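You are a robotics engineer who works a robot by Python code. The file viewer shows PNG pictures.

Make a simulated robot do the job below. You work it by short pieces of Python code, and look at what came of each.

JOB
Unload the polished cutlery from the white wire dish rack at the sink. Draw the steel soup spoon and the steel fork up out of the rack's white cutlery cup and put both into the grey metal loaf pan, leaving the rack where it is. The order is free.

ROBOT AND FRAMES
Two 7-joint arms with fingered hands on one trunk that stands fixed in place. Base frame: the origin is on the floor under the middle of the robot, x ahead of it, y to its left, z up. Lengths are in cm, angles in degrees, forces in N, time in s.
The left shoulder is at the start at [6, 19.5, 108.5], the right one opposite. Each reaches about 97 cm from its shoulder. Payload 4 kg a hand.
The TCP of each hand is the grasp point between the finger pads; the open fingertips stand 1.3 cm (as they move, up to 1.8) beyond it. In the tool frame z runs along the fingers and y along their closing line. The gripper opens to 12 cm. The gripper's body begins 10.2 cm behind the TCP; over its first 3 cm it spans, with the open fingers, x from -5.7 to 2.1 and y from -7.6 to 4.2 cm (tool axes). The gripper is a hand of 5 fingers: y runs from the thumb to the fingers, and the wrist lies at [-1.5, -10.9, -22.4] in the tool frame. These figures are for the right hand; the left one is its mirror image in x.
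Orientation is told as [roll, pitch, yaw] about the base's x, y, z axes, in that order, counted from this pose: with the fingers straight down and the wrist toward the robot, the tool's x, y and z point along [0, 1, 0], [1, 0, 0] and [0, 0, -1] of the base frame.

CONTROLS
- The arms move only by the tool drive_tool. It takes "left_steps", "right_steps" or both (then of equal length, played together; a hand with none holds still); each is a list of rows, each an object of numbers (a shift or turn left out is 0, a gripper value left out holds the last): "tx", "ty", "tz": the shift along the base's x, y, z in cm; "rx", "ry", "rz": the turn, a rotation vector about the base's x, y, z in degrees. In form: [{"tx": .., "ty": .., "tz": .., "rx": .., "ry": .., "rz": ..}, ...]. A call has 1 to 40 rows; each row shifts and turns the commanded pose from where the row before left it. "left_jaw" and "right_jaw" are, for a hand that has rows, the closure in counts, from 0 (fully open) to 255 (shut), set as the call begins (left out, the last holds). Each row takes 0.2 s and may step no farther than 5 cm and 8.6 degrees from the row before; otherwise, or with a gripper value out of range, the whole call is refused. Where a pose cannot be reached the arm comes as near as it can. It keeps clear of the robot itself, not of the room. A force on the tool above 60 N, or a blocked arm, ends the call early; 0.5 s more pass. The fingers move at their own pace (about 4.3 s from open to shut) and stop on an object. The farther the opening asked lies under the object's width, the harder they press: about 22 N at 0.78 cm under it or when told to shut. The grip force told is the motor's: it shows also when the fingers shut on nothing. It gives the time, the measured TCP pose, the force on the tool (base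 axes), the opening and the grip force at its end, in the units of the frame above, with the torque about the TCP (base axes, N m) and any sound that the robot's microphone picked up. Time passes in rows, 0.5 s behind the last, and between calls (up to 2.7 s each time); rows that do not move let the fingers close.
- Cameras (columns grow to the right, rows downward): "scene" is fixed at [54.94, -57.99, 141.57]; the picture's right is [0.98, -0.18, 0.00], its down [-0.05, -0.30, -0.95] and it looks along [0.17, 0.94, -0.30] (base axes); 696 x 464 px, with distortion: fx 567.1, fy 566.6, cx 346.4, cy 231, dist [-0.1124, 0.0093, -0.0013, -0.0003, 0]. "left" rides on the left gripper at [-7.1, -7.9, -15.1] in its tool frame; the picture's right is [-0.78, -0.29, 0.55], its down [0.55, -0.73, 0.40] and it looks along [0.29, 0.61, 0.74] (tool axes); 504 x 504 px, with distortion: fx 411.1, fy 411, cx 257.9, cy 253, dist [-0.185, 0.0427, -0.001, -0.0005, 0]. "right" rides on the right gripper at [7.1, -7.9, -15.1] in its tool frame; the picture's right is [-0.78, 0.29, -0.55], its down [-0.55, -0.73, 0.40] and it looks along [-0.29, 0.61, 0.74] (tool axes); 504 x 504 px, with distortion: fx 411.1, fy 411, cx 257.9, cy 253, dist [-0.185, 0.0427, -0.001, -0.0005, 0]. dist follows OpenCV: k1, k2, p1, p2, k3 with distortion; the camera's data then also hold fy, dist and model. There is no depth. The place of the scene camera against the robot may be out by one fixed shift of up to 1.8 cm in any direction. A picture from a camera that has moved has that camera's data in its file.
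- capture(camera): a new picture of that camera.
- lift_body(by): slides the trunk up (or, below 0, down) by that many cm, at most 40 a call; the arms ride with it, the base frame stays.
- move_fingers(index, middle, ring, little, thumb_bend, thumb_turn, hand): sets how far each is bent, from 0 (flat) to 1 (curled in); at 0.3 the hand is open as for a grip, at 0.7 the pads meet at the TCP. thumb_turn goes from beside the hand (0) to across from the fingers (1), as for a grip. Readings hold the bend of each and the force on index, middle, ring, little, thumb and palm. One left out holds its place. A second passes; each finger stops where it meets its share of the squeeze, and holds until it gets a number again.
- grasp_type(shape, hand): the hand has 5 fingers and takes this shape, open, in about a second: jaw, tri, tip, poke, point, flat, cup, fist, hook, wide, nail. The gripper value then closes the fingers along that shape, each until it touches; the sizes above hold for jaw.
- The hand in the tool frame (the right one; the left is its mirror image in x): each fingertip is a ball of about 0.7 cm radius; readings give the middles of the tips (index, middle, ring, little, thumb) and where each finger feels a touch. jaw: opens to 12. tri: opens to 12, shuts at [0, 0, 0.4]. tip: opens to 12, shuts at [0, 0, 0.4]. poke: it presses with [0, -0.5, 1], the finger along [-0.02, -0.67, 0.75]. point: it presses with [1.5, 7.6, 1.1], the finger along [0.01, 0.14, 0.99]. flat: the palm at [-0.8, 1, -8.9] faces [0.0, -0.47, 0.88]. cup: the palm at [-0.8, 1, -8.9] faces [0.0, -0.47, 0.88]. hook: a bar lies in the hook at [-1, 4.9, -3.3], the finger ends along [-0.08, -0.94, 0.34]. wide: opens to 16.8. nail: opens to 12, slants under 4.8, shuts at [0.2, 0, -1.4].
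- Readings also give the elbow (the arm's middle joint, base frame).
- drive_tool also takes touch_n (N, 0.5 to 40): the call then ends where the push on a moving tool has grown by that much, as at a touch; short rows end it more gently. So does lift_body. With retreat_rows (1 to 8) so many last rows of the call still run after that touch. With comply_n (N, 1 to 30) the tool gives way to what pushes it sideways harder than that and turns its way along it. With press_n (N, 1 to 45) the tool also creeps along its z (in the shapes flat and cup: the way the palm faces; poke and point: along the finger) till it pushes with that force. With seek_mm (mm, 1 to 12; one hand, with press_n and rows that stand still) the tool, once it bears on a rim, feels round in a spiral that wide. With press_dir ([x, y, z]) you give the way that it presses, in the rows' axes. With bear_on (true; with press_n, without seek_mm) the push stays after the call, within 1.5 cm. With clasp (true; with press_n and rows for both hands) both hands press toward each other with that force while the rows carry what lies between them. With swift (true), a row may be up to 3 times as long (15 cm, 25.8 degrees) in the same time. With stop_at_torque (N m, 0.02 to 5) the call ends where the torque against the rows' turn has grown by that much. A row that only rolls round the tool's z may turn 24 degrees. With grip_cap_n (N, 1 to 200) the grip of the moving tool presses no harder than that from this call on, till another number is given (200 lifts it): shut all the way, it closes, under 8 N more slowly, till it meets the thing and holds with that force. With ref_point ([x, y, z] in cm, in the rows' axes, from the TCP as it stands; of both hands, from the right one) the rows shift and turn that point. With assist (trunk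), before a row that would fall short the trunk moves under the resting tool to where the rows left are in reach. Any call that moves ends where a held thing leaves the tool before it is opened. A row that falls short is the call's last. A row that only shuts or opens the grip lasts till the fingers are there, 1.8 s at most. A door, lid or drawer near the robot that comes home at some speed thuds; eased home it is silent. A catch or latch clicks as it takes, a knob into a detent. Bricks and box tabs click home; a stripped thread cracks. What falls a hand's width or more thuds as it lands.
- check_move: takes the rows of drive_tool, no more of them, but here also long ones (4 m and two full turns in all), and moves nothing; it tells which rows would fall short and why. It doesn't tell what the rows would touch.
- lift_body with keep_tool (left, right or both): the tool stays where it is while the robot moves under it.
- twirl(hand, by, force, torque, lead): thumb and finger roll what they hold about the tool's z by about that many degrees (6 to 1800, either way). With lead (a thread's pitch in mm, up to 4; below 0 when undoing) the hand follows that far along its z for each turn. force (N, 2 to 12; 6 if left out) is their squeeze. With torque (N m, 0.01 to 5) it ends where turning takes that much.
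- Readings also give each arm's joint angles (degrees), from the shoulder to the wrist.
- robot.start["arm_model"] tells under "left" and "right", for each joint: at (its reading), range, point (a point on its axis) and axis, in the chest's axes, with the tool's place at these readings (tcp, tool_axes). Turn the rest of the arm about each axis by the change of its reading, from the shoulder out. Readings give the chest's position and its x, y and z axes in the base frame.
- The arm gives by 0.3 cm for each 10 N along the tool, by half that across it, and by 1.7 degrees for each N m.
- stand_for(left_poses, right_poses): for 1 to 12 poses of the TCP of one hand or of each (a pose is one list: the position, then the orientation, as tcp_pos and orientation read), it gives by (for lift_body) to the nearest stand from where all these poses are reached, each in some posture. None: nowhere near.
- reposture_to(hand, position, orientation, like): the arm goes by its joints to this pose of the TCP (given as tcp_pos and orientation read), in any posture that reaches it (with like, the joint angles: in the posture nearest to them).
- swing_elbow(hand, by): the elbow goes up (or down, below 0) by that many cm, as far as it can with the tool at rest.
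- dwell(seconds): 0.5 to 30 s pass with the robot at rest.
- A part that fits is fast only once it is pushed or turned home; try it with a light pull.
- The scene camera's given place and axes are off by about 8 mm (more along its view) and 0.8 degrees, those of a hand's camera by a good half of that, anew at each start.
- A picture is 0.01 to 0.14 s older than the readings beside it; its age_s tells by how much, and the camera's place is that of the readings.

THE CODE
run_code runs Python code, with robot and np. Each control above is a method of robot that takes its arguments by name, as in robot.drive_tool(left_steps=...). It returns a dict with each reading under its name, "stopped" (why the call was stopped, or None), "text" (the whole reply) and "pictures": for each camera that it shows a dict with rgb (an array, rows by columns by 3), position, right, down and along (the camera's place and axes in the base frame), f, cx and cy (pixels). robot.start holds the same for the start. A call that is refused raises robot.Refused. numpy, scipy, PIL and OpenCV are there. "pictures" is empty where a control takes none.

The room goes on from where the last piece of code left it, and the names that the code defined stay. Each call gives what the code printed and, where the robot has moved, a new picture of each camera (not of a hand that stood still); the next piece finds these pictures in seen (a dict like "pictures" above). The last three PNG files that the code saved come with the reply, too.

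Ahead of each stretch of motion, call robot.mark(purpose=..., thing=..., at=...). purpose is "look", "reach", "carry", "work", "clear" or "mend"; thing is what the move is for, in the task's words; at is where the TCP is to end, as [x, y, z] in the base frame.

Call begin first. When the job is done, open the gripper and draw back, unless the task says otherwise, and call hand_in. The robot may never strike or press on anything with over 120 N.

Request:
begin()

```text
The code runs in /workdir/runs/start0.
clock: 0.0
left_tcp_pos: [40.85, 27.0, 126.76]
left_orientation: [0.1, 0.1, 0.0]
left_ft_force: [0.2, 0.4, -0.1]
left_moment: [0.01, 0.02, 0.01]
left_width: 11.95
left_gripper_force: 0.1
left_shape: jaw
left_bend: [0.3, 0.3, 0.3, 0.3, 0.3, 0.97]
left_finger forces: [0.0, 0.1, 0.0, 0.0, 0.1, 0.1]
left_fingertips: [[-0.56, 6.73, 0.48], [1.08, 6.71, 0.44], [2.8, 6.83, -0.01], [4.3, 6.92, -1.8], [-0.02, -6.74, 0.24]]
left_joint angles: [5.2, -25.0, 20.2, 111.5, -19.5, 60.5, 13.8]
left_elbow: [-5.32, 28.7, 140.81]
right_tcp_pos: [57.76, -17.14, 125.46]
right_orientation: [0.0, 0.1, -0.1]
right_ft_force: [-0.3, 0.0, -1.1]
right_moment: [0.01, 0.02, -0.05]
right_width: 11.96
right_gripper_force: 0.1
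right_shape: jaw
right_bend: [0.3, 0.3, 0.3, 0.3, 0.3, 0.97]
right_finger forces: [0.0, 0.0, 0.0, 0.0, 0.0, 0.0]
right_fingertips: [[0.59, 6.7, 0.54], [-1.18, 6.7, 0.53], [-2.81, 6.78, -0.01], [-4.3, 6.89, -1.84], [0.0, -6.67, 0.09]]
right_joint angles: [-25.2, 5.0, 1.0, 94.1, -37.3, 57.8, 33.3]
right_elbow: [12.18, -28.97, 142.08]
trunk travel left (down, up): [-50.7, 8.3]
chest position: [0.21, 0.16, 108.46]
chest axes: [[1.0, -0.0002, -0.0008], [0.0002, 1.0, -0.0002], [0.0008, 0.0002, 1.0]]
at 0 s; pictures: scene, right, left
```

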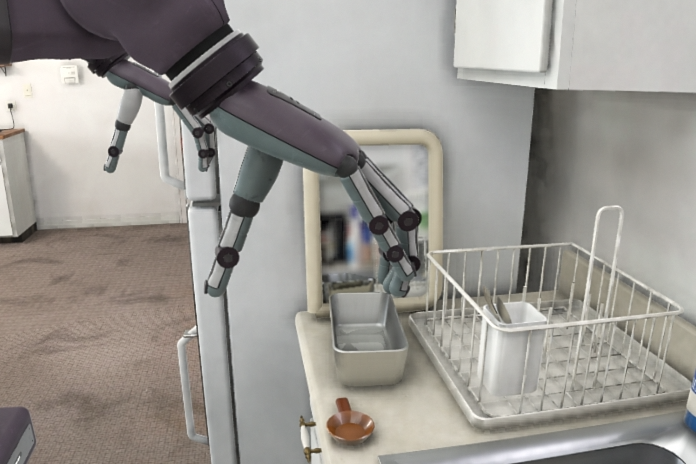

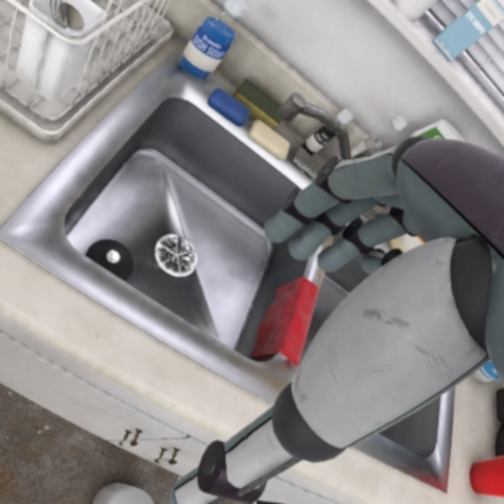

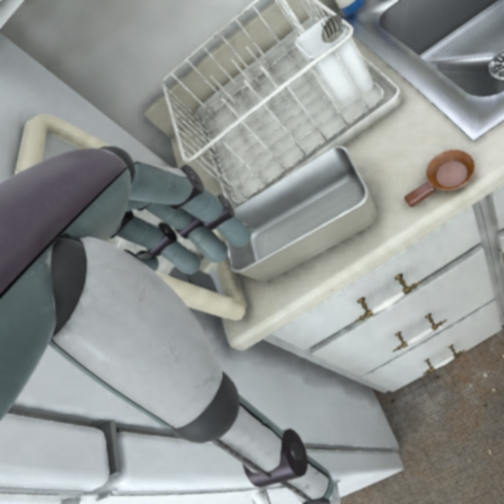

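```python
from PIL import Image
import cv2, os
print(robot.start.keys())
P0=robot.start['pictures']
for k,p in P0.items():
    print(k,{a:b for a,b in p.items() if a!='rgb'})
print(robot.start['arm_model'])
def crop(p,box,s,name,grid=10):
    from PIL import ImageDraw
    im=Image.fromarray(np.asarray(p['rgb']).astype(np.uint8)).crop(box).resize(((box[2]-box[0])*s,(box[3]-box[1])*s),Image.BICUBIC)
    d=ImageDraw.Draw(im)
    if grid:
        for x in range((box[0]//grid+1)*grid,box[2],grid):
            X=(x-box[0]+0.5)*s; d.line([(X,0),(X,6)],fill=(255,0,0)); d.text((X-8,7),str(x),fill=(255,0,0))
        for y in range((box[1]//grid+1)*grid,box[3],grid):
            Y=(y-box[1]+0.5)*s; d.line([(0,Y),(6,Y)],fill=(255,0,0)); d.text((8,Y-5),str(y),fill=(255,0,0))
    im.save(name); return im
crop(P0['scene'],(460,270,570,410),7,'a.png')
crop(P0['right'],(0,0,130,120),7,'b.png')
crop(P0['left'],(280,0,410,120),7,'c.png')
```

```text
dict_keys(['stopped', 'text', 'clock', 'left_tcp_pos', 'left_orientation', 'left_ft_force', 'left_moment', 'left_width', 'left_gripper_force', 'left_shape', 'left_bend', 'left_finger forces', 'left_fingertips', 'left_joint angles', 'left_elbow', 'right_tcp_pos', 'right_orientation', 'right_ft_force', 'right_moment', 'right_width', 'right_gripper_force', 'right_shape', 'right_bend', 'right_finger forces', 'right_fingertips', 'right_joint angles', 'right_elbow', 'trunk travel left (down, up)', 'chest position', 'chest axes', 'pictures', 'arm_model'])
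scene {'position': array([ 54.94, -57.99, 141.57]), 'right': array([ 0.9838, -0.1793,  0.    ]), 'down': array([-0.054 , -0.2961, -0.9536]), 'along': array([ 0.171 ,  0.9382, -0.301 ]), 'f': 567.1, 'cx': 346.4, 'cy': 231.0, 'fy': 566.6, 'dist': array([-0.1124,  0.0093, -0.0013, -0.0003,  0.    ]), 'model': 'radial', 'age_s': 0.045}
right {'position': array([ 49.92, -10.04, 140.44]), 'right': array([ 0.2923, -0.7845,  0.5469]), 'down': array([-0.7353, -0.5499, -0.3961]), 'along': array([ 0.6116, -0.2864, -0.7375]), 'f': 411.1, 'cx': 257.9, 'cy': 253.0, 'fy': 411.0, 'dist': array([-0.185 ,  0.0427, -0.001 , -0.0005,  0.    ]), 'model': 'radial', 'age_s': 0.02}
left {'position': array([ 32.86,  19.92, 142.04]), 'right': array([-0.2909, -0.7843, -0.548 ]), 'down': array([-0.7348,  0.5499, -0.3969]), 'along': array([ 0.6126,  0.2872, -0.7363]), 'f': 411.1, 'cx': 257.9, 'cy': 253.0, 'fy': 411.0, 'dist': array([-0.185 ,  0.0427, -0.001 , -0.0005,  0.    ]), 'model': 'radial', 'age_s': 0.02}
{'left': {'at': [5.23, -24.98, 20.22, 111.46, -19.5, 60.49, 13.76], 'range': [[-129.0, 129.0], [-84.0, 118.0], [-147.0, 147.0], [2.0, 147.0], [-164.0, 164.0], [-115.0, 115.0], [-172.0, 172.0]], 'point': [[5.92, 13.75, -15.58], [5.91, 19.45, 0.04], [1.46, 22.35, 9.17], [-5.62, 28.69, 32.24], [5.11, 27.14, 37.22], [29.7, 28.46, 40.94], [33.92, 28.46, 35.36]], 'axis': [[-0.0008, 0.3427, 0.9394], [-0.0909, 0.9355, -0.3414], [0.4212, -0.2745, -0.8644], [0.2267, 0.9547, -0.1927], [-0.9714, 0.2072, -0.116], [0.1901, 0.9712, 0.1435], [-0.6025, 0.0, 0.7982]], 'slides': [False, False, False, False, False, False, False], 'tcp': [40.58, 26.96, 18.58], 'tool_axes': [[0.0003, 1.0, 0.0002], [1.0, -0.0003, 0.0008], [0.0008, 0.0002, -1.0]]}, 'right': {'at': [-25.19, 5.01, 1.03, 94.13, -37.28, 57.82, 33.28],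 'range': [[-129.0, 129.0], [-84.0, 118.0], [-147.0, 147.0], [2.0, 147.0], [-164.0, 164.0], [-115.0, 115.0], [-172.0, 172.0]], 'point': [[5.92, -13.78, -15.58], [5.91, -19.48, 0.03], [6.74, -22.72, 10.06], [12.03, -28.62, 33.71], [22.59, -24.4, 37.31], [46.74, -18.65, 39.48], [50.95, -18.65, 33.89]], 'axis': [[0.0008, 0.3431, -0.9393], [-0.4259, 0.85, 0.3101], [0.0782, -0.3068, 0.9486], [-0.442, 0.8422, 0.3089], [0.8857, 0.4643, 0.0012], [-0.4379, 0.8361, -0.3304], [0.6024, 0.0001, -0.7982]], 'slides': [False, False, False, False, False, False, False], 'tcp': [57.61, -17.15, 17.12], 'tool_axes': [[0.0002, 1.0, 0.0003], [1.0, -0.0002, 0.0008], [0.0008, 0.0003, -1.0]]}}
at 0 s; pictures: a.png, b.png, c.png
```

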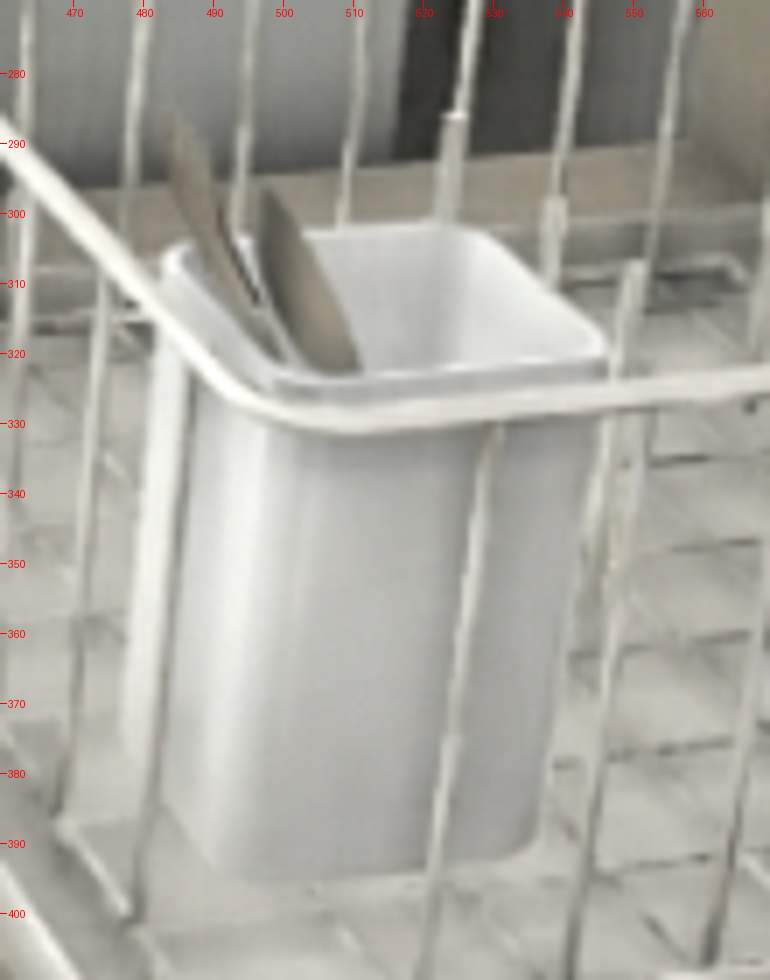

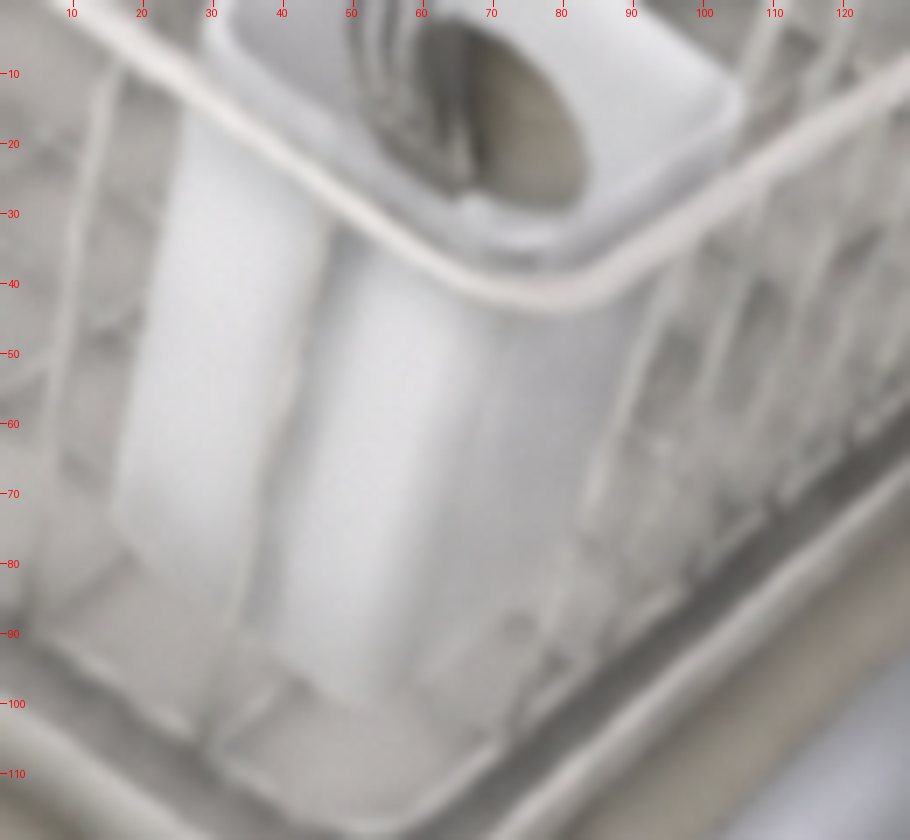

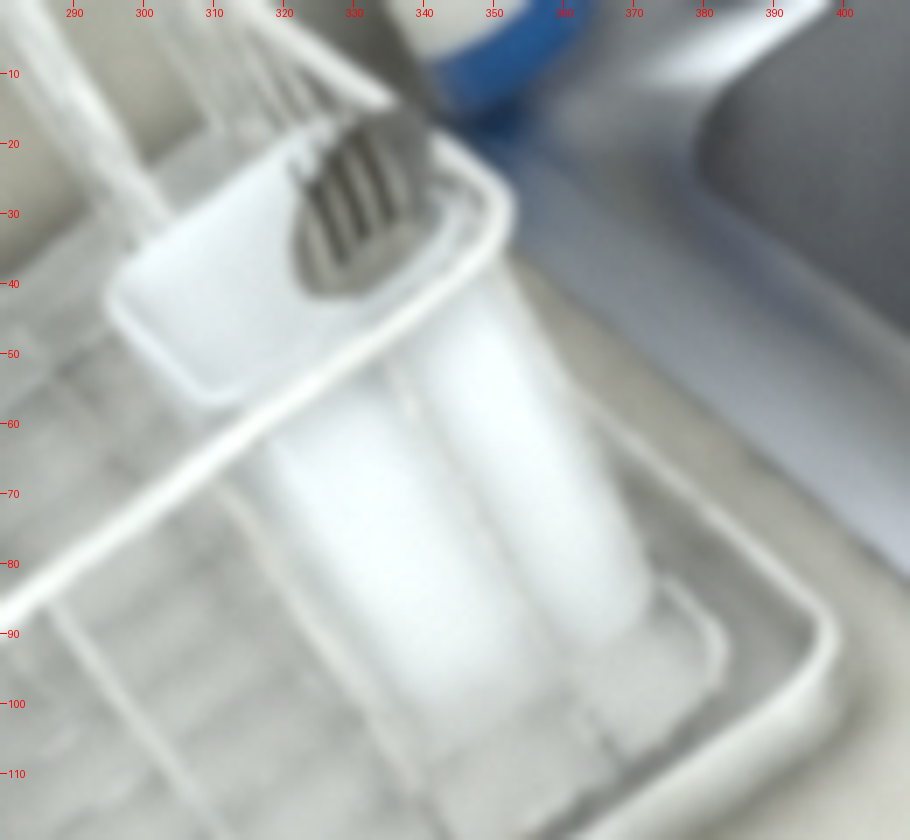

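```python
from scipy.spatial.transform import Rotation as Rot
np.set_printoptions(precision=2,suppress=True)
def KK(p): return np.array([[p['f'],0,p['cx']],[0,p['fy'],p['cy']],[0,0,1.]])
def RR(p):
    M=np.array([p['right'],p['down'],p['along']],float); u,s,v=np.linalg.svd(M); return u@v
def ray(p,uv):
    n=cv2.undistortPointsIter(np.array([[uv]],float),KK(p),np.array(p['dist'],float),None,None,(cv2.TERM_CRITERIA_COUNT|cv2.TERM_CRITERIA_EPS,100,1e-10))[0,0]
    d=RR(p).T@np.array([n[0],n[1],1]); return np.array(p['position'],float),d/np.linalg.norm(d)
def proj(p,X):
    X=np.atleast_2d(np.array(X,float)); Xc=(X-np.array(p['position']))@RR(p).T
    return cv2.projectPoints(Xc,np.zeros(3),np.zeros(3),KK(p),np.array(p['dist'],float))[0][:,0]
def tri(obs,v=True):
    A=np.zeros((3,3));b=np.zeros(3)
    for p,uv in obs:
        o,d=ray(p,uv);M=np.eye(3)-np.outer(d,d);A+=M;b+=M@o
    X=np.linalg.solve(A,b)
    if v: print(X,[ (proj(p,X)[0]-uv).round(1).tolist() for p,uv in obs])
    return X
def onz(p,uv,z):
    o,d=ray(p,uv);return o+d*(z-o[2])/d[2]
S,R_,L=P0['scene'],P0['right'],P0['left']
print('spoon tip');tri([(S,(497,296)),(R_,(63,2)),(L,(333,15))])
print('fork tip');tri([(S,(484,286)),(L,(326,20))])
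print('rack corner');tri([(S,(497,327)),(R_,(77,42)),(L,(351,30))])
print('cup corner near');tri([(S,(501,323)),(R_,(75,34)),(L,(345,29))])
print('cup corner far-left');tri([(S,(483.5,306)),(R_,(30,3)),(L,(310,57))])
print('cup corner back-left');tri([(S,(527,302.5)),(L,(295,42))])
print('cup corner back-right');tri([(S,(545,319.5)),(R_,(105,14))])
print('dish'); tri([(S,(351,426)),(L,(450,171))])
crop(S,(290,240,470,464),5,'a.png')
crop(L,(200,100,420,320),4,'b.png')
crop(S,(400,180,696,464),3,'c.png',20)
```

```text
spoon tip
[ 88.11   9.23 109.81] [[-3.0, -3.5], [6.5, 9.4], [-5.1, 1.2]]
fork tip
[ 86.81  10.01 110.44] [[-0.5, 0.9], [-0.7, -0.8]]
rack corner
[ 88.32   7.35 105.76] [[1.5, -2.5], [-1.8, 5.5], [-1.6, -0.9]]
cup corner near
[ 89.07   8.02 106.01] [[0.7, -2.7], [-0.1, 6.0], [-2.2, -0.3]]
cup corner far-left
[ 89.31  14.7  105.65] [[0.5, -3.1], [0.6, 6.9], [-2.3, -0.1]]
cup corner back-left
[ 96.34  14.46 105.07] [[-0.3, 0.6], [-0.5, -0.5]]
cup corner back-right
[ 96.58   8.73 105.48] [[1.9, -2.9], [-1.8, 3.4]]
dish
[67.51  8.14 91.11] [[-1.0, 0.9], [-1.0, -0.9]]
at 0 s; pictures: a.png, b.png, c.png
```

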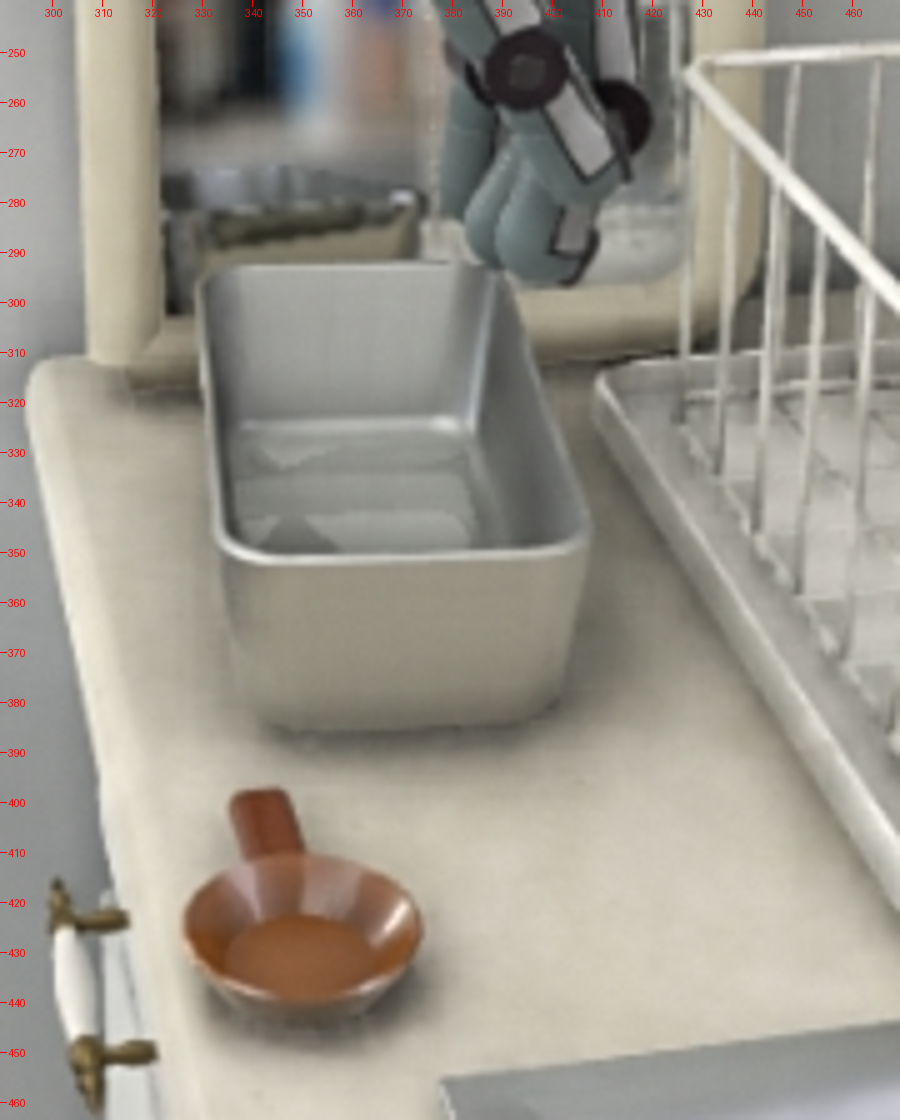

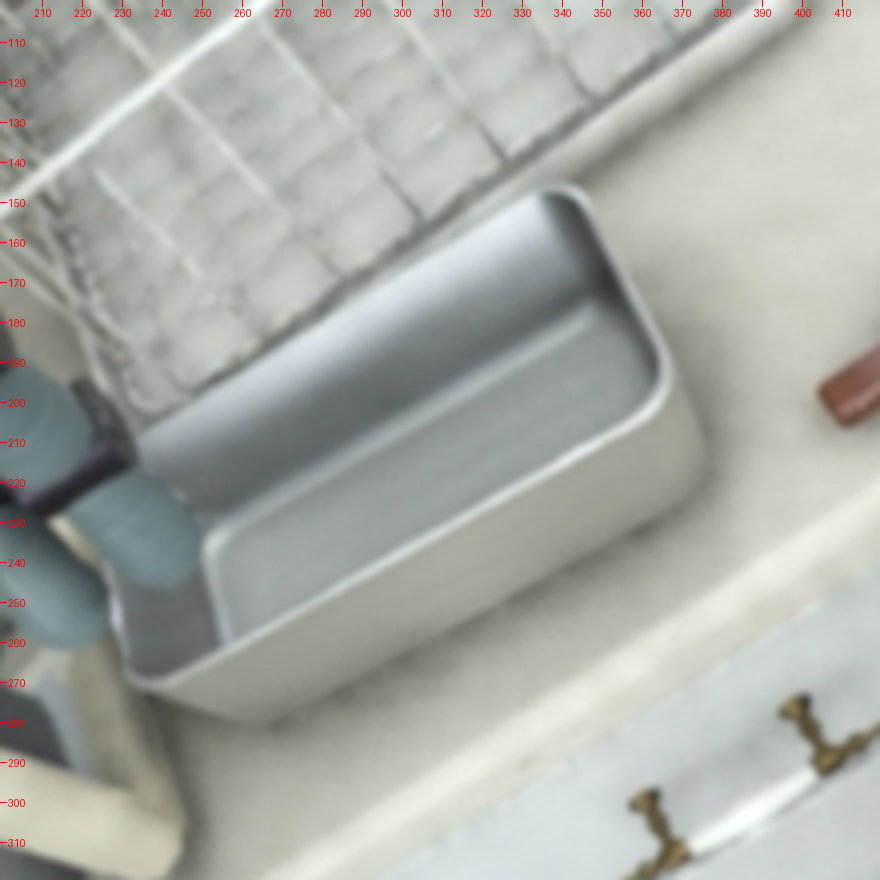

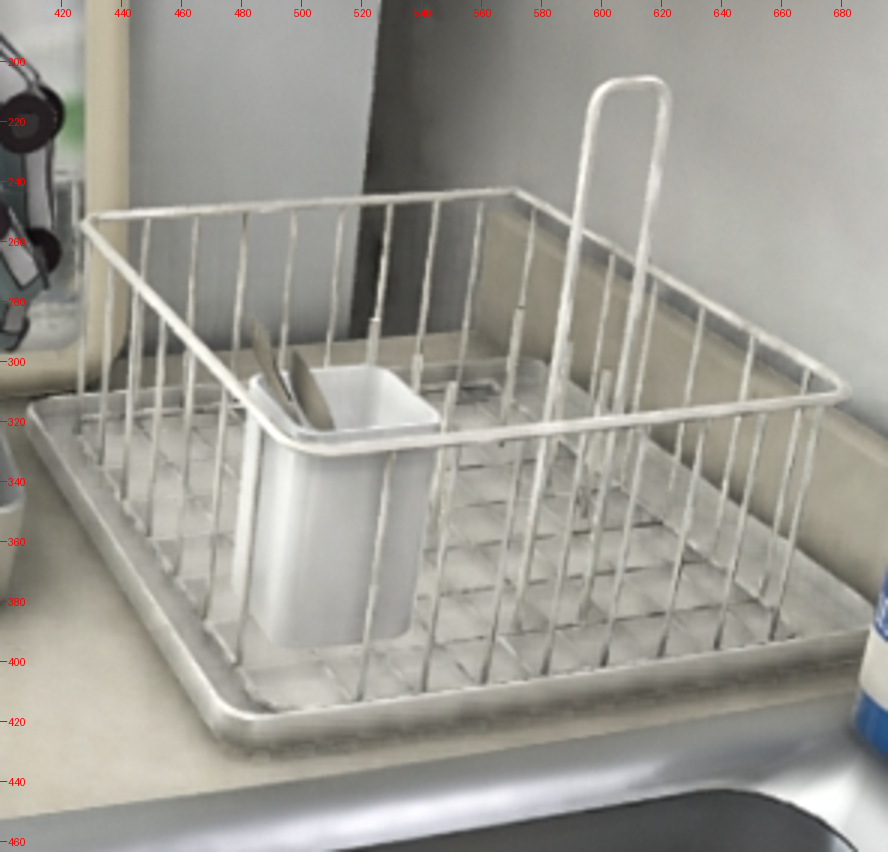

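```python
print('pan rim');
a=tri([(S,(335.5,349.5)),(L,(365,199))])
b=tri([(S,(405.5,347.5)),(L,(342,147))])
c=tri([(S,(331,294)),(L,(234,270))])
zr=(a[2]+b[2]+c[2])/3
print(onz(S,(390,293),zr))
print('pan bottom outer near-left'); tri([(S,(342,384)),(L,(375,220))])
print('pan inner far-right'); tri([(S,(382,325)),(L,(252,236))])
print('sink corner'); tri([(S,(378,456)),(L,(474,139)),(R_,(0,236))])
print('counter corner'); tri([(S,(298,313)),(L,(233,343))])
print('rack far-left corner'); tri([(S,(428,254)),(L,(186,162))])
print('rack far-back corner'); tri([(S,(572,243)),(L,(164,81))])
print('tray top'); tri([(S,(436,135)),(L,(33,120))])
# upper cabinet
for uv in [(457,78),(535,88),(560,90),(696,92),(455,67),(548,72)]:
    o,d=ray(S,uv); print(uv,[ (o+d*(y-o[1])/d[1]).round(1) for y in (20,30,52)])
B0=np.array([[0,1,0],[1,0,0],[0,0,-1.]]).T
def ori2R(o): return Rot.from_euler('xyz',o,degrees=True).as_matrix()@B0
def R2ori(R): return Rot.from_matrix(R@B0.T).as_euler('xyz',degrees=True)
print(ori2R([-30,-22,0]))
print(robot.stand_for(left_poses=[[88,11,108,-30,-22,0],[73,26,94,40,-10,0]]))
```

```text
pan rim
[67.43 20.26 96.91] [[-0.2, 0.2], [-0.2, -0.2]]
[78.3  18.67 96.85] [[-0.9, 1.1], [-1.1, -1.0]]
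[70.24 42.13 96.87] [[0.4, -0.5], [0.6, 0.6]]
[81.48 40.28 96.88]
pan bottom outer near-left
[68.49 20.86 89.99] [[-0.5, 0.5], [-0.6, -0.5]]
pan inner far-right
[79.95 39.98 90.23] [[0.0, -0.0], [0.0, 0.0]]
sink corner
[70.21  2.23 90.36] [[-0.1, -0.1], [-1.2, -0.5], [0.0, 1.6]]
counter corner
[64.28 50.55 89.11] [[-0.3, 0.3], [-0.4, -0.4]]
rack far-left corner
[ 89.    40.43 104.58] [[0.5, -0.8], [0.8, 0.7]]
rack far-back corner
[119.92  40.24 104.64] [[-0.3, 0.6], [-0.5, -0.4]]
tray top
[ 93.76  52.61 125.85] [[0.3, -1.2], [1.3, 1.0]]
(457, 78) [array([ 85.1,  20. , 138.4]), array([ 88.9,  30. , 137.9]), array([ 97.4,  52. , 137. ])]
(535, 88) [array([ 97.4,  20. , 137. ]), array([102.8,  30. , 136.4]), array([114.8,  52. , 135.1])]
(560, 90) [array([101.5,  20. , 136.8]), array([107.5,  30. , 136.1]), array([120.6,  52. , 134.8])]
(696, 92) [array([126.6,  20. , 136.8]), array([135.8,  30. , 136.2]), array([156. ,  52. , 134.9])]
(455, 67) [array([ 84.7,  20. , 139.9]), array([ 88.5,  30. , 139.7]), array([ 96.9,  52. , 139.2])]
(548, 72) [array([ 99.3,  20. , 139.3]), array([105. ,  30. , 139.1]), array([117.5,  52. , 138.4])]
[[ 0.19  0.93  0.32]
 [ 0.87  0.   -0.5 ]
 [-0.46  0.37 -0.8 ]]
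{'stopped': None, 'text': 'by: 0.0', 'by': 0.0, 'pictures': {}}
at 0 s; pictures: scene
```

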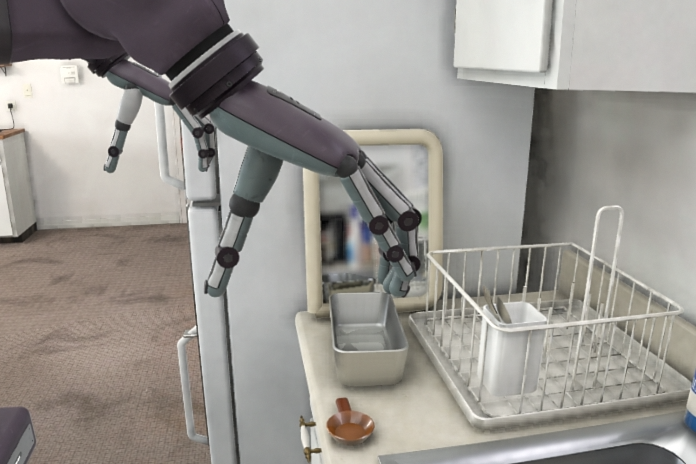

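```python
from scipy.spatial.transform import Slerp
from scipy.interpolate import PchipInterpolator, CubicSpline
last=robot.start
def cur(): return np.array(last['left_tcp_pos'],float), ori2R(last['left_orientation'])
def mkrows(poses):
    rows=[]
    for (p0,R0),(p1,R1) in zip(poses[:-1],poses[1:]):
        d=p1-p0; r=Rot.from_matrix(R1@R0.T).as_rotvec(degrees=True)
        rows.append(dict(tx=float(d[0]),ty=float(d[1]),tz=float(d[2]),rx=float(r[0]),ry=float(r[1]),rz=float(r[2])))
    return rows
def path(wps,v=3.5,w=6.5,start=None,nmin=3):
    p0,R0=start or cur()
    P=[p0]+[np.array(p,float) for p,_ in wps]; Rs=[R0]+[R for _,R in wps]
    t=[0]
    for i in range(1,len(P)):
        t.append(t[-1]+max(np.linalg.norm(P[i]-P[i-1])/v,np.degrees(Rot.from_matrix(Rs[i]@Rs[i-1].T).magnitude())/w,1e-3))
    X=np.array([np.r_[p,Rot.from_matrix(R@R0.T).as_rotvec()] for p,R in zip(P,Rs)])
    f=PchipInterpolator(t,X)
    n=max(nmin,int(np.ceil(t[-1]))+2)
    sp=np.minimum(1,np.minimum(np.arange(1,n+1),np.arange(n,0,-1))/3.0)
    s=np.r_[0,np.cumsum(sp)]/sp.sum()*t[-1]
    return [(x[:3],Rot.from_rotvec(x[3:]).as_matrix()@R0) for x in f(s)]
def show(r):
    print('stopped',r.get('stopped'))
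    for k in r:
        if k.startswith('left_') or k in('clock','chest position') or 'sound' in k or 'hear' in k: print(' ',k,r[k])
def go(poses,extra=0,**kw):
    global last
    rows=mkrows(poses)+[dict(tx=0.0)]*extra
    last=robot.drive_tool(left_steps=rows,**kw); show(last); return last
Rg=ori2R([-40,-22,0]); G=np.array([88,12,108.])
pre=G-12*Rg[:,2]; print(pre)
seq=[cur(),(pre,Rg),(G,Rg),(G+[-6,0,17],Rg),(np.array([73.5,23,110]),ori2R([20,-5,-8])),(np.array([73.5,23,93]),ori2R([40,-5,-8]))]
print(robot.check_move(left_steps=mkrows(seq))['text'])
```

```text
[ 84.56  19.71 116.52]
every row is in reach
left fingertips at the last pose, as now bent (base frame): [[80.0, 21.9, 93.0], [80.1, 23.2, 94.1], [80.2, 24.2, 95.6], [80.1, 24.2, 97.9], [66.8, 24.0, 92.5]]
at 0 s; pictures: scene
```

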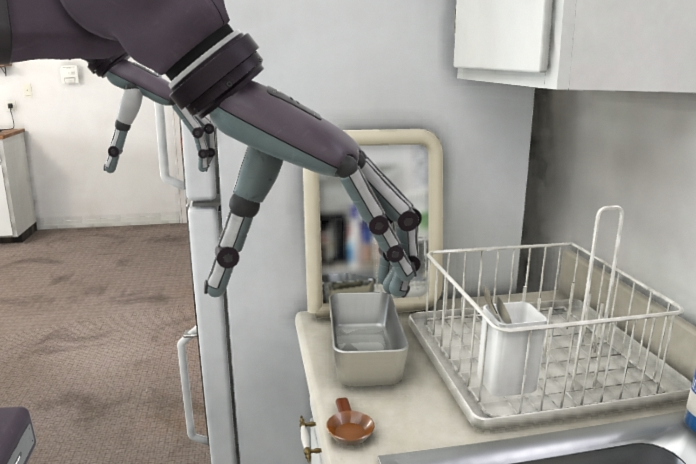

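```python
Rg=ori2R([-35,-22,0])
pre=np.array([82.5,19.5,118.0])
robot.mark(purpose='reach',thing='steel fork',at=[88,12,108])
last=robot.grasp_type(shape='tri',hand='left'); show(last)
go(path([(pre,Rg)]),left_jaw=150)
```

```text
stopped None
  clock 0.9
  left_tcp_pos [40.85, 27.05, 126.8]
  left_orientation [0.1, 0.1, 0.0]
  left_ft_force [0.3, 1.0, -0.2]
  left_moment [0.02, -0.03, 0.0]
  left_width 11.99
  left_gripper_force 0.0
  left_shape tri
  left_bend [0.3, 0.3, 0.92, 0.92, 0.3, 0.97]
  left_finger forces [0.0, 0.0, 0.0, 0.1, 0.0, 0.0]
  left_fingertips [[-0.86, 6.67, 0.58], [0.93, 6.61, 0.44], [2.39, -1.09, -5.9], [3.74, -1.18, -6.71], [0.03, -6.7, 0.05]]
  left_joint angles [5.2, -24.9, 20.2, 111.3, -19.5, 60.6, 13.7]
  left_elbow [-5.32, 28.7, 140.81]
  chest position [0.21, 0.16, 108.46]
stopped None
  clock 5.2
  left_tcp_pos [82.42, 19.36, 118.11]
  left_orientation [-35.2, -22.1, 0.1]
  left_ft_force [-0.2, -0.2, 1.1]
  left_moment [0.0, 0.0, 0.01]
  left_width 4.99
  left_gripper_force 0.1
  left_shape tri
  left_bend [0.53, 0.54, 0.95, 0.96, 0.53, 1.0]
  left_finger forces [0.1, 0.0, 0.0, 0.1, 0.0, 0.0]
  left_fingertips [[-0.83, 3.2, 0.54], [0.93, 3.1, 0.36], [2.48, -1.03, -6.59], [3.74, -1.18, -7.36], [-0.08, -3.27, 0.37]]
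  left_joint angles [13.0, 36.5, 25.0, 59.8, 6.9, 29.4, -10.3]
  left_elbow [29.29, 31.99, 131.72]
  chest position [0.19, 0.0, 108.5]
at 5 s; pictures: scene, left
```

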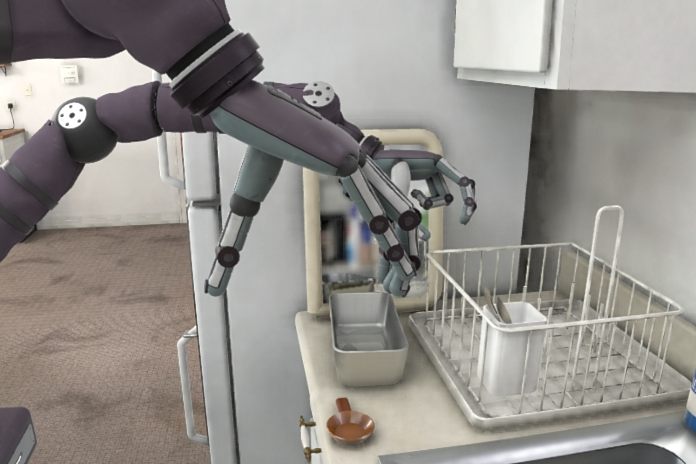

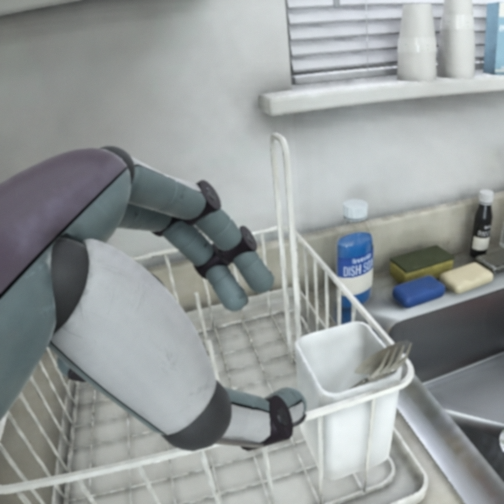

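```python
def avg(cam,n=6):
    ps=[robot.capture(camera=cam)['pictures'][cam] for _ in range(n)]
    p=dict(ps[-1]); p['rgb']=np.mean([np.asarray(q['rgb'],float) for q in ps],0); return p
L1=avg('left'); S1=avg('scene'); st1=last
def tips(r=None):
    r=r or last
    return np.array(r['left_tcp_pos'])+np.array(r['left_fingertips'])@ori2R(r['left_orientation']).T
T=tips(); print(T); print(proj(L1,T)); print(proj(S1,T))
def crop2(p,box,s,name,pts=None,rad=None,lines=None,grid=10):
    from PIL import ImageDraw
    im=crop(p,box,s,name,grid); d=ImageDraw.Draw(im)
    f=lambda uv:((uv[0]-box[0]+.5)*s,(uv[1]-box[1]+.5)*s)
    if pts is not None:
        for X in pts:
            x,y=f(proj(p,X)[0]); r=3 if not rad else rad*p['f']/((X-p['position'])@RR(p)[2])*s
            d.ellipse([x-r,y-r,x+r,y+r],outline=(255,0,0))
    for ln in lines or []:
        d.line([f(uv) for uv in proj(p,ln)],fill=(0,200,0))
    im.save(name)
crop2(L1,(330,320,430,400),10,'a.png')
crop2(L1,(200,230,430,440),4,'b.png',T,0.7)
crop2(S1,(400,170,560,340),6,'c.png',T,0.7)
```

```text
[[ 85.37  18.38 119.35]
 [ 85.6   19.92 118.51]
 [ 79.97  25.18 121.39]
 [ 79.86  26.65 121.24]
 [ 79.49  19.08 116.64]]
[[265.85 281.33]
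 [236.53 300.32]
 [110.89 357.68]
 [ 69.45 372.77]
 [296.88 412.51]]
[[456.2  210.28]
 [453.66 212.9 ]
 [408.58 187.91]
 [405.29 186.75]
 [416.02 228.47]]
at 5 s; pictures: a.png, b.png, c.png
```

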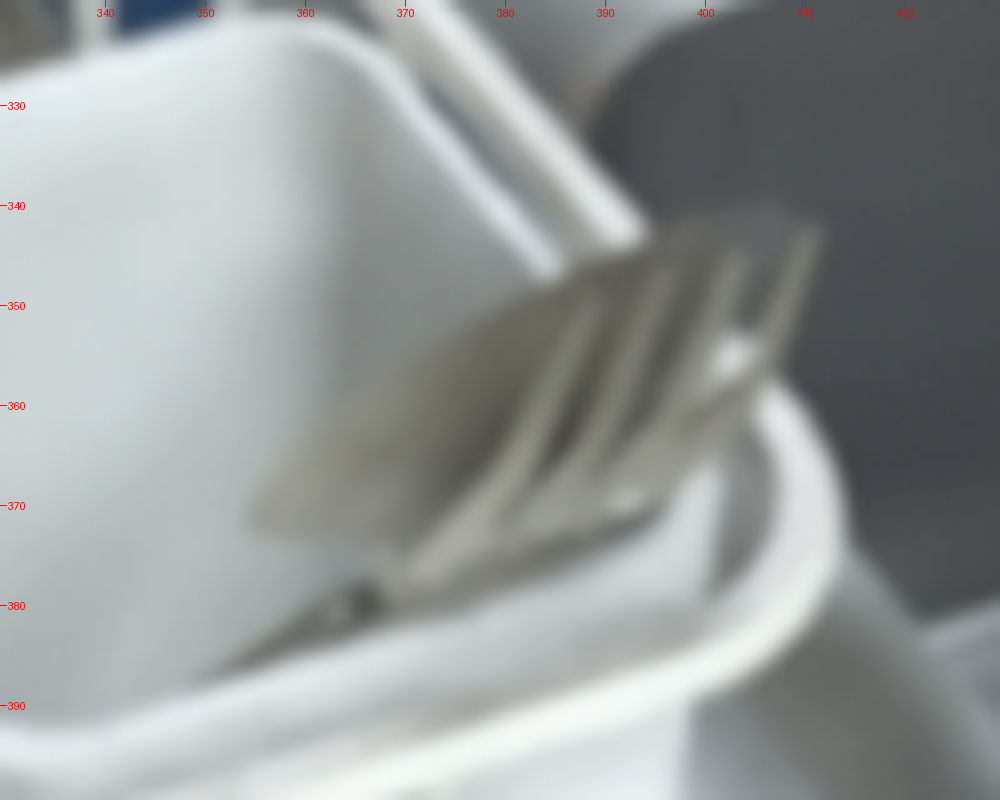

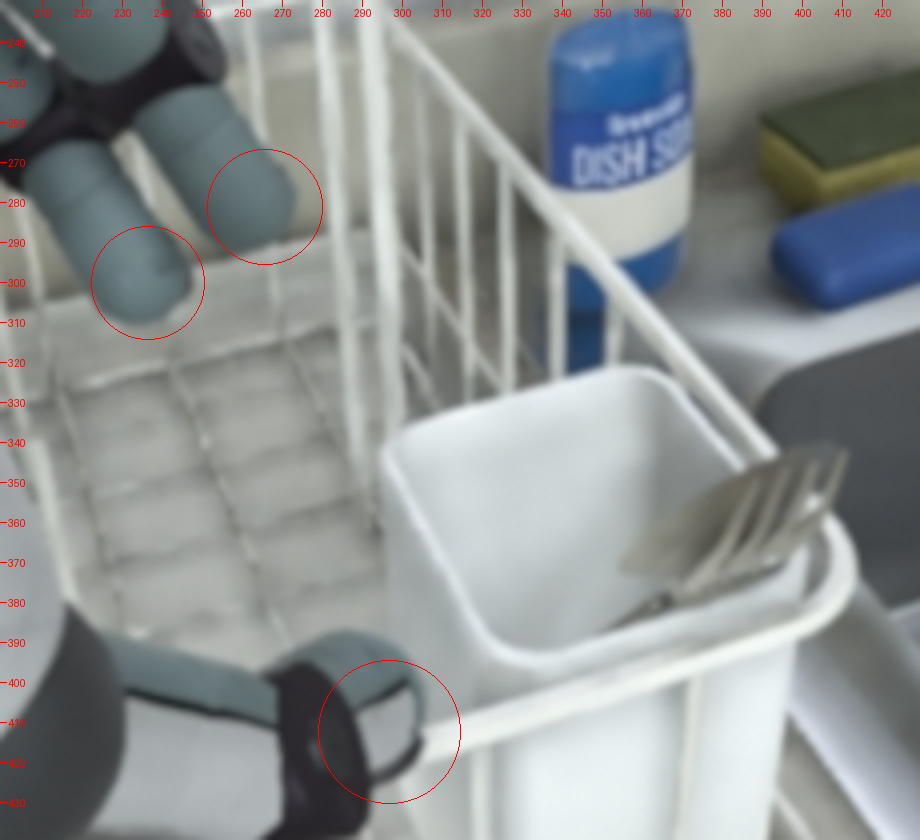

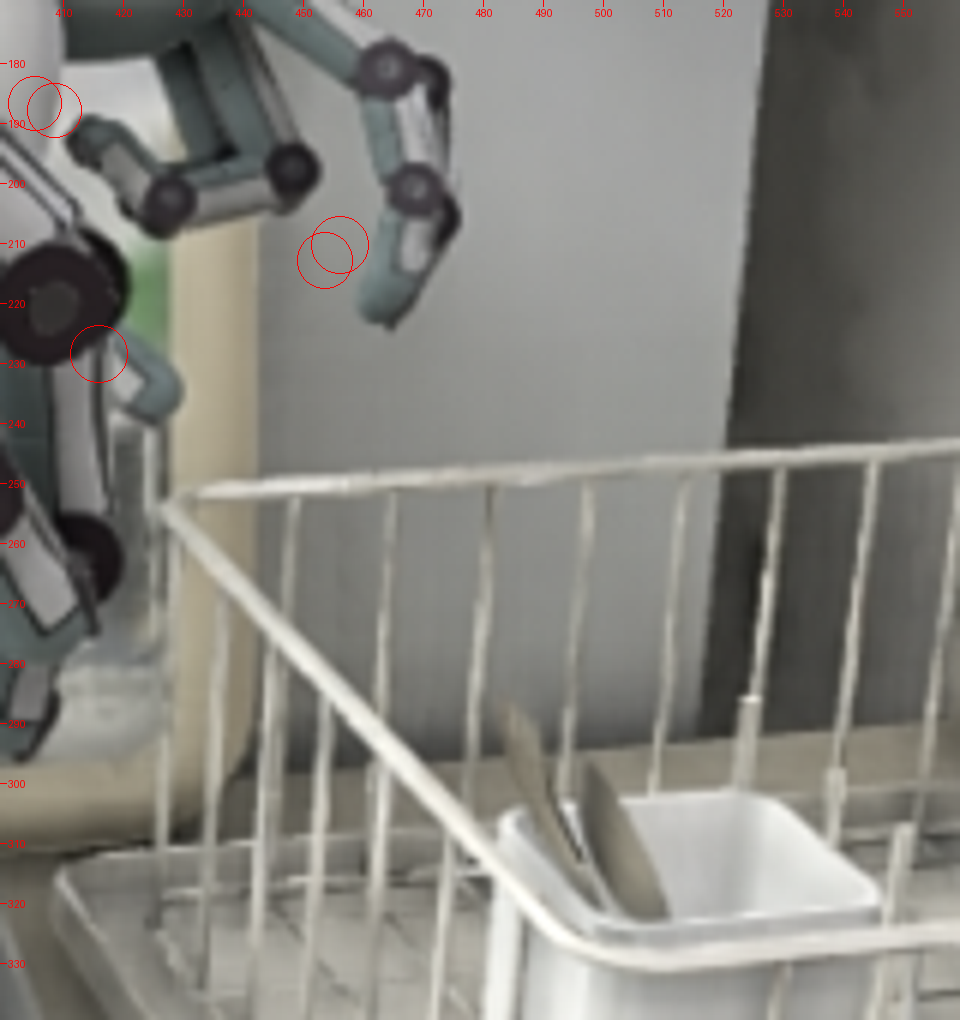

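```python
R1=avg('right')
def rtips(r): return np.array(r['right_tcp_pos'])+np.array(r['right_fingertips'])@ori2R(r['right_orientation']).T
TR=rtips(last); print(TR, proj(S1,TR), proj(R1,TR)); T0=tips(robot.start); print(proj(S,T0),proj(L,T0))
print(R1['position'],R_['position'])
crop2(S1,(180,220,440,320),4,'a.png',TR,0.7)
crop2(S,(90,110,230,190),7,'b.png',T0,0.7)
crop2(R1,(150,190,370,504),3,'c.png',TR,0.7)
```

```text
[[ 64.51 -16.48 124.9 ]
 [ 64.51 -18.25 124.91]
 [ 64.59 -19.88 125.45]
 [ 64.7  -21.37 127.28]
 [ 51.14 -17.05 125.37]] [[370.91 269.37]
 [375.88 277.43]
 [381.99 278.78]
 [388.99 262.71]
 [200.25 277.45]] [[273.64 236.71]
 [298.36 254.57]
 [326.51 265.7 ]
 [369.01 266.31]
 [193.61 500.04]]
[[194.09 162.88]
 [194.76 160.6 ]
 [196.18 155.63]
 [196.66 142.44]
 [100.93 164.3 ]] [[244.15 235.29]
 [221.07 251.73]
 [192.75 263.7 ]
 [151.15 264.78]
 [327.28 496.68]]
[ 49.99  -9.92 140.54] [ 49.92 -10.04 140.44]
at 5 s; pictures: a.png, b.png, c.png
```

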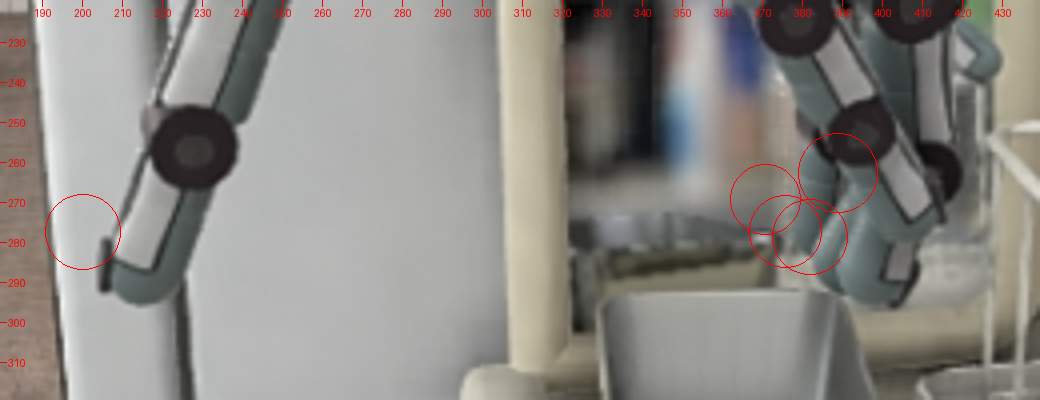

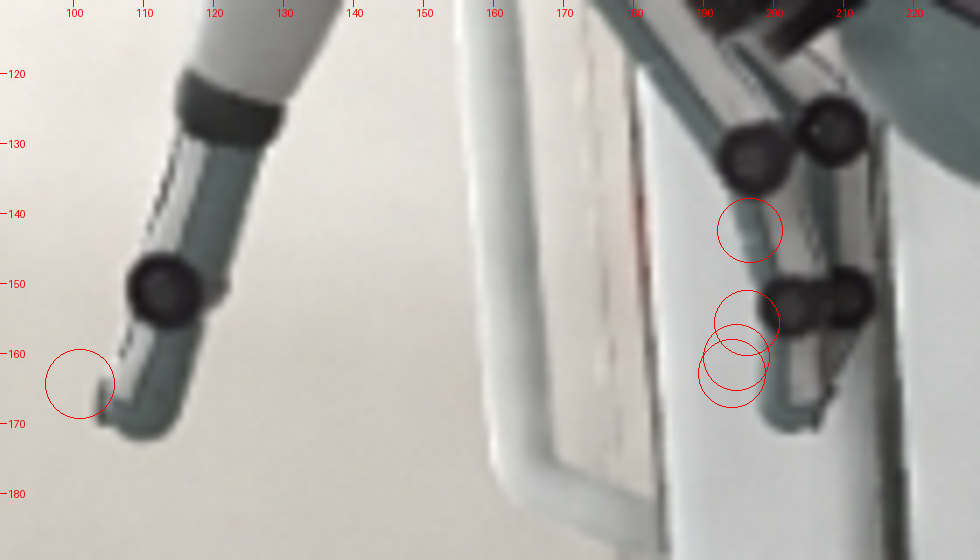

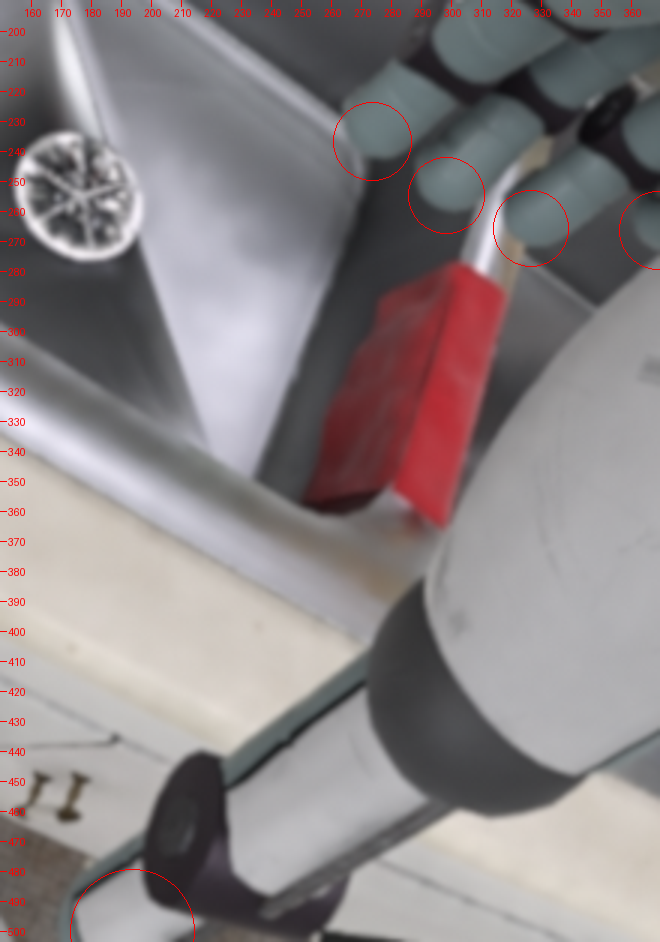

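```python
def enh(p,lo,hi):
    q=dict(p); q['rgb']=np.clip((np.asarray(p['rgb'],float)-lo)/(hi-lo)*255,0,255); return q
crop2(enh(S1,50,220),(472,278,522,332),18,'a.png',grid=5)
crop2(enh(R1,50,220),(36,0,96,45),16,'b.png',grid=5)
crop2(enh(L,50,240),(310,5,355,50),20,'c.png',grid=5)
```

```text
at 5 s; pictures: a.png, b.png, c.png
```

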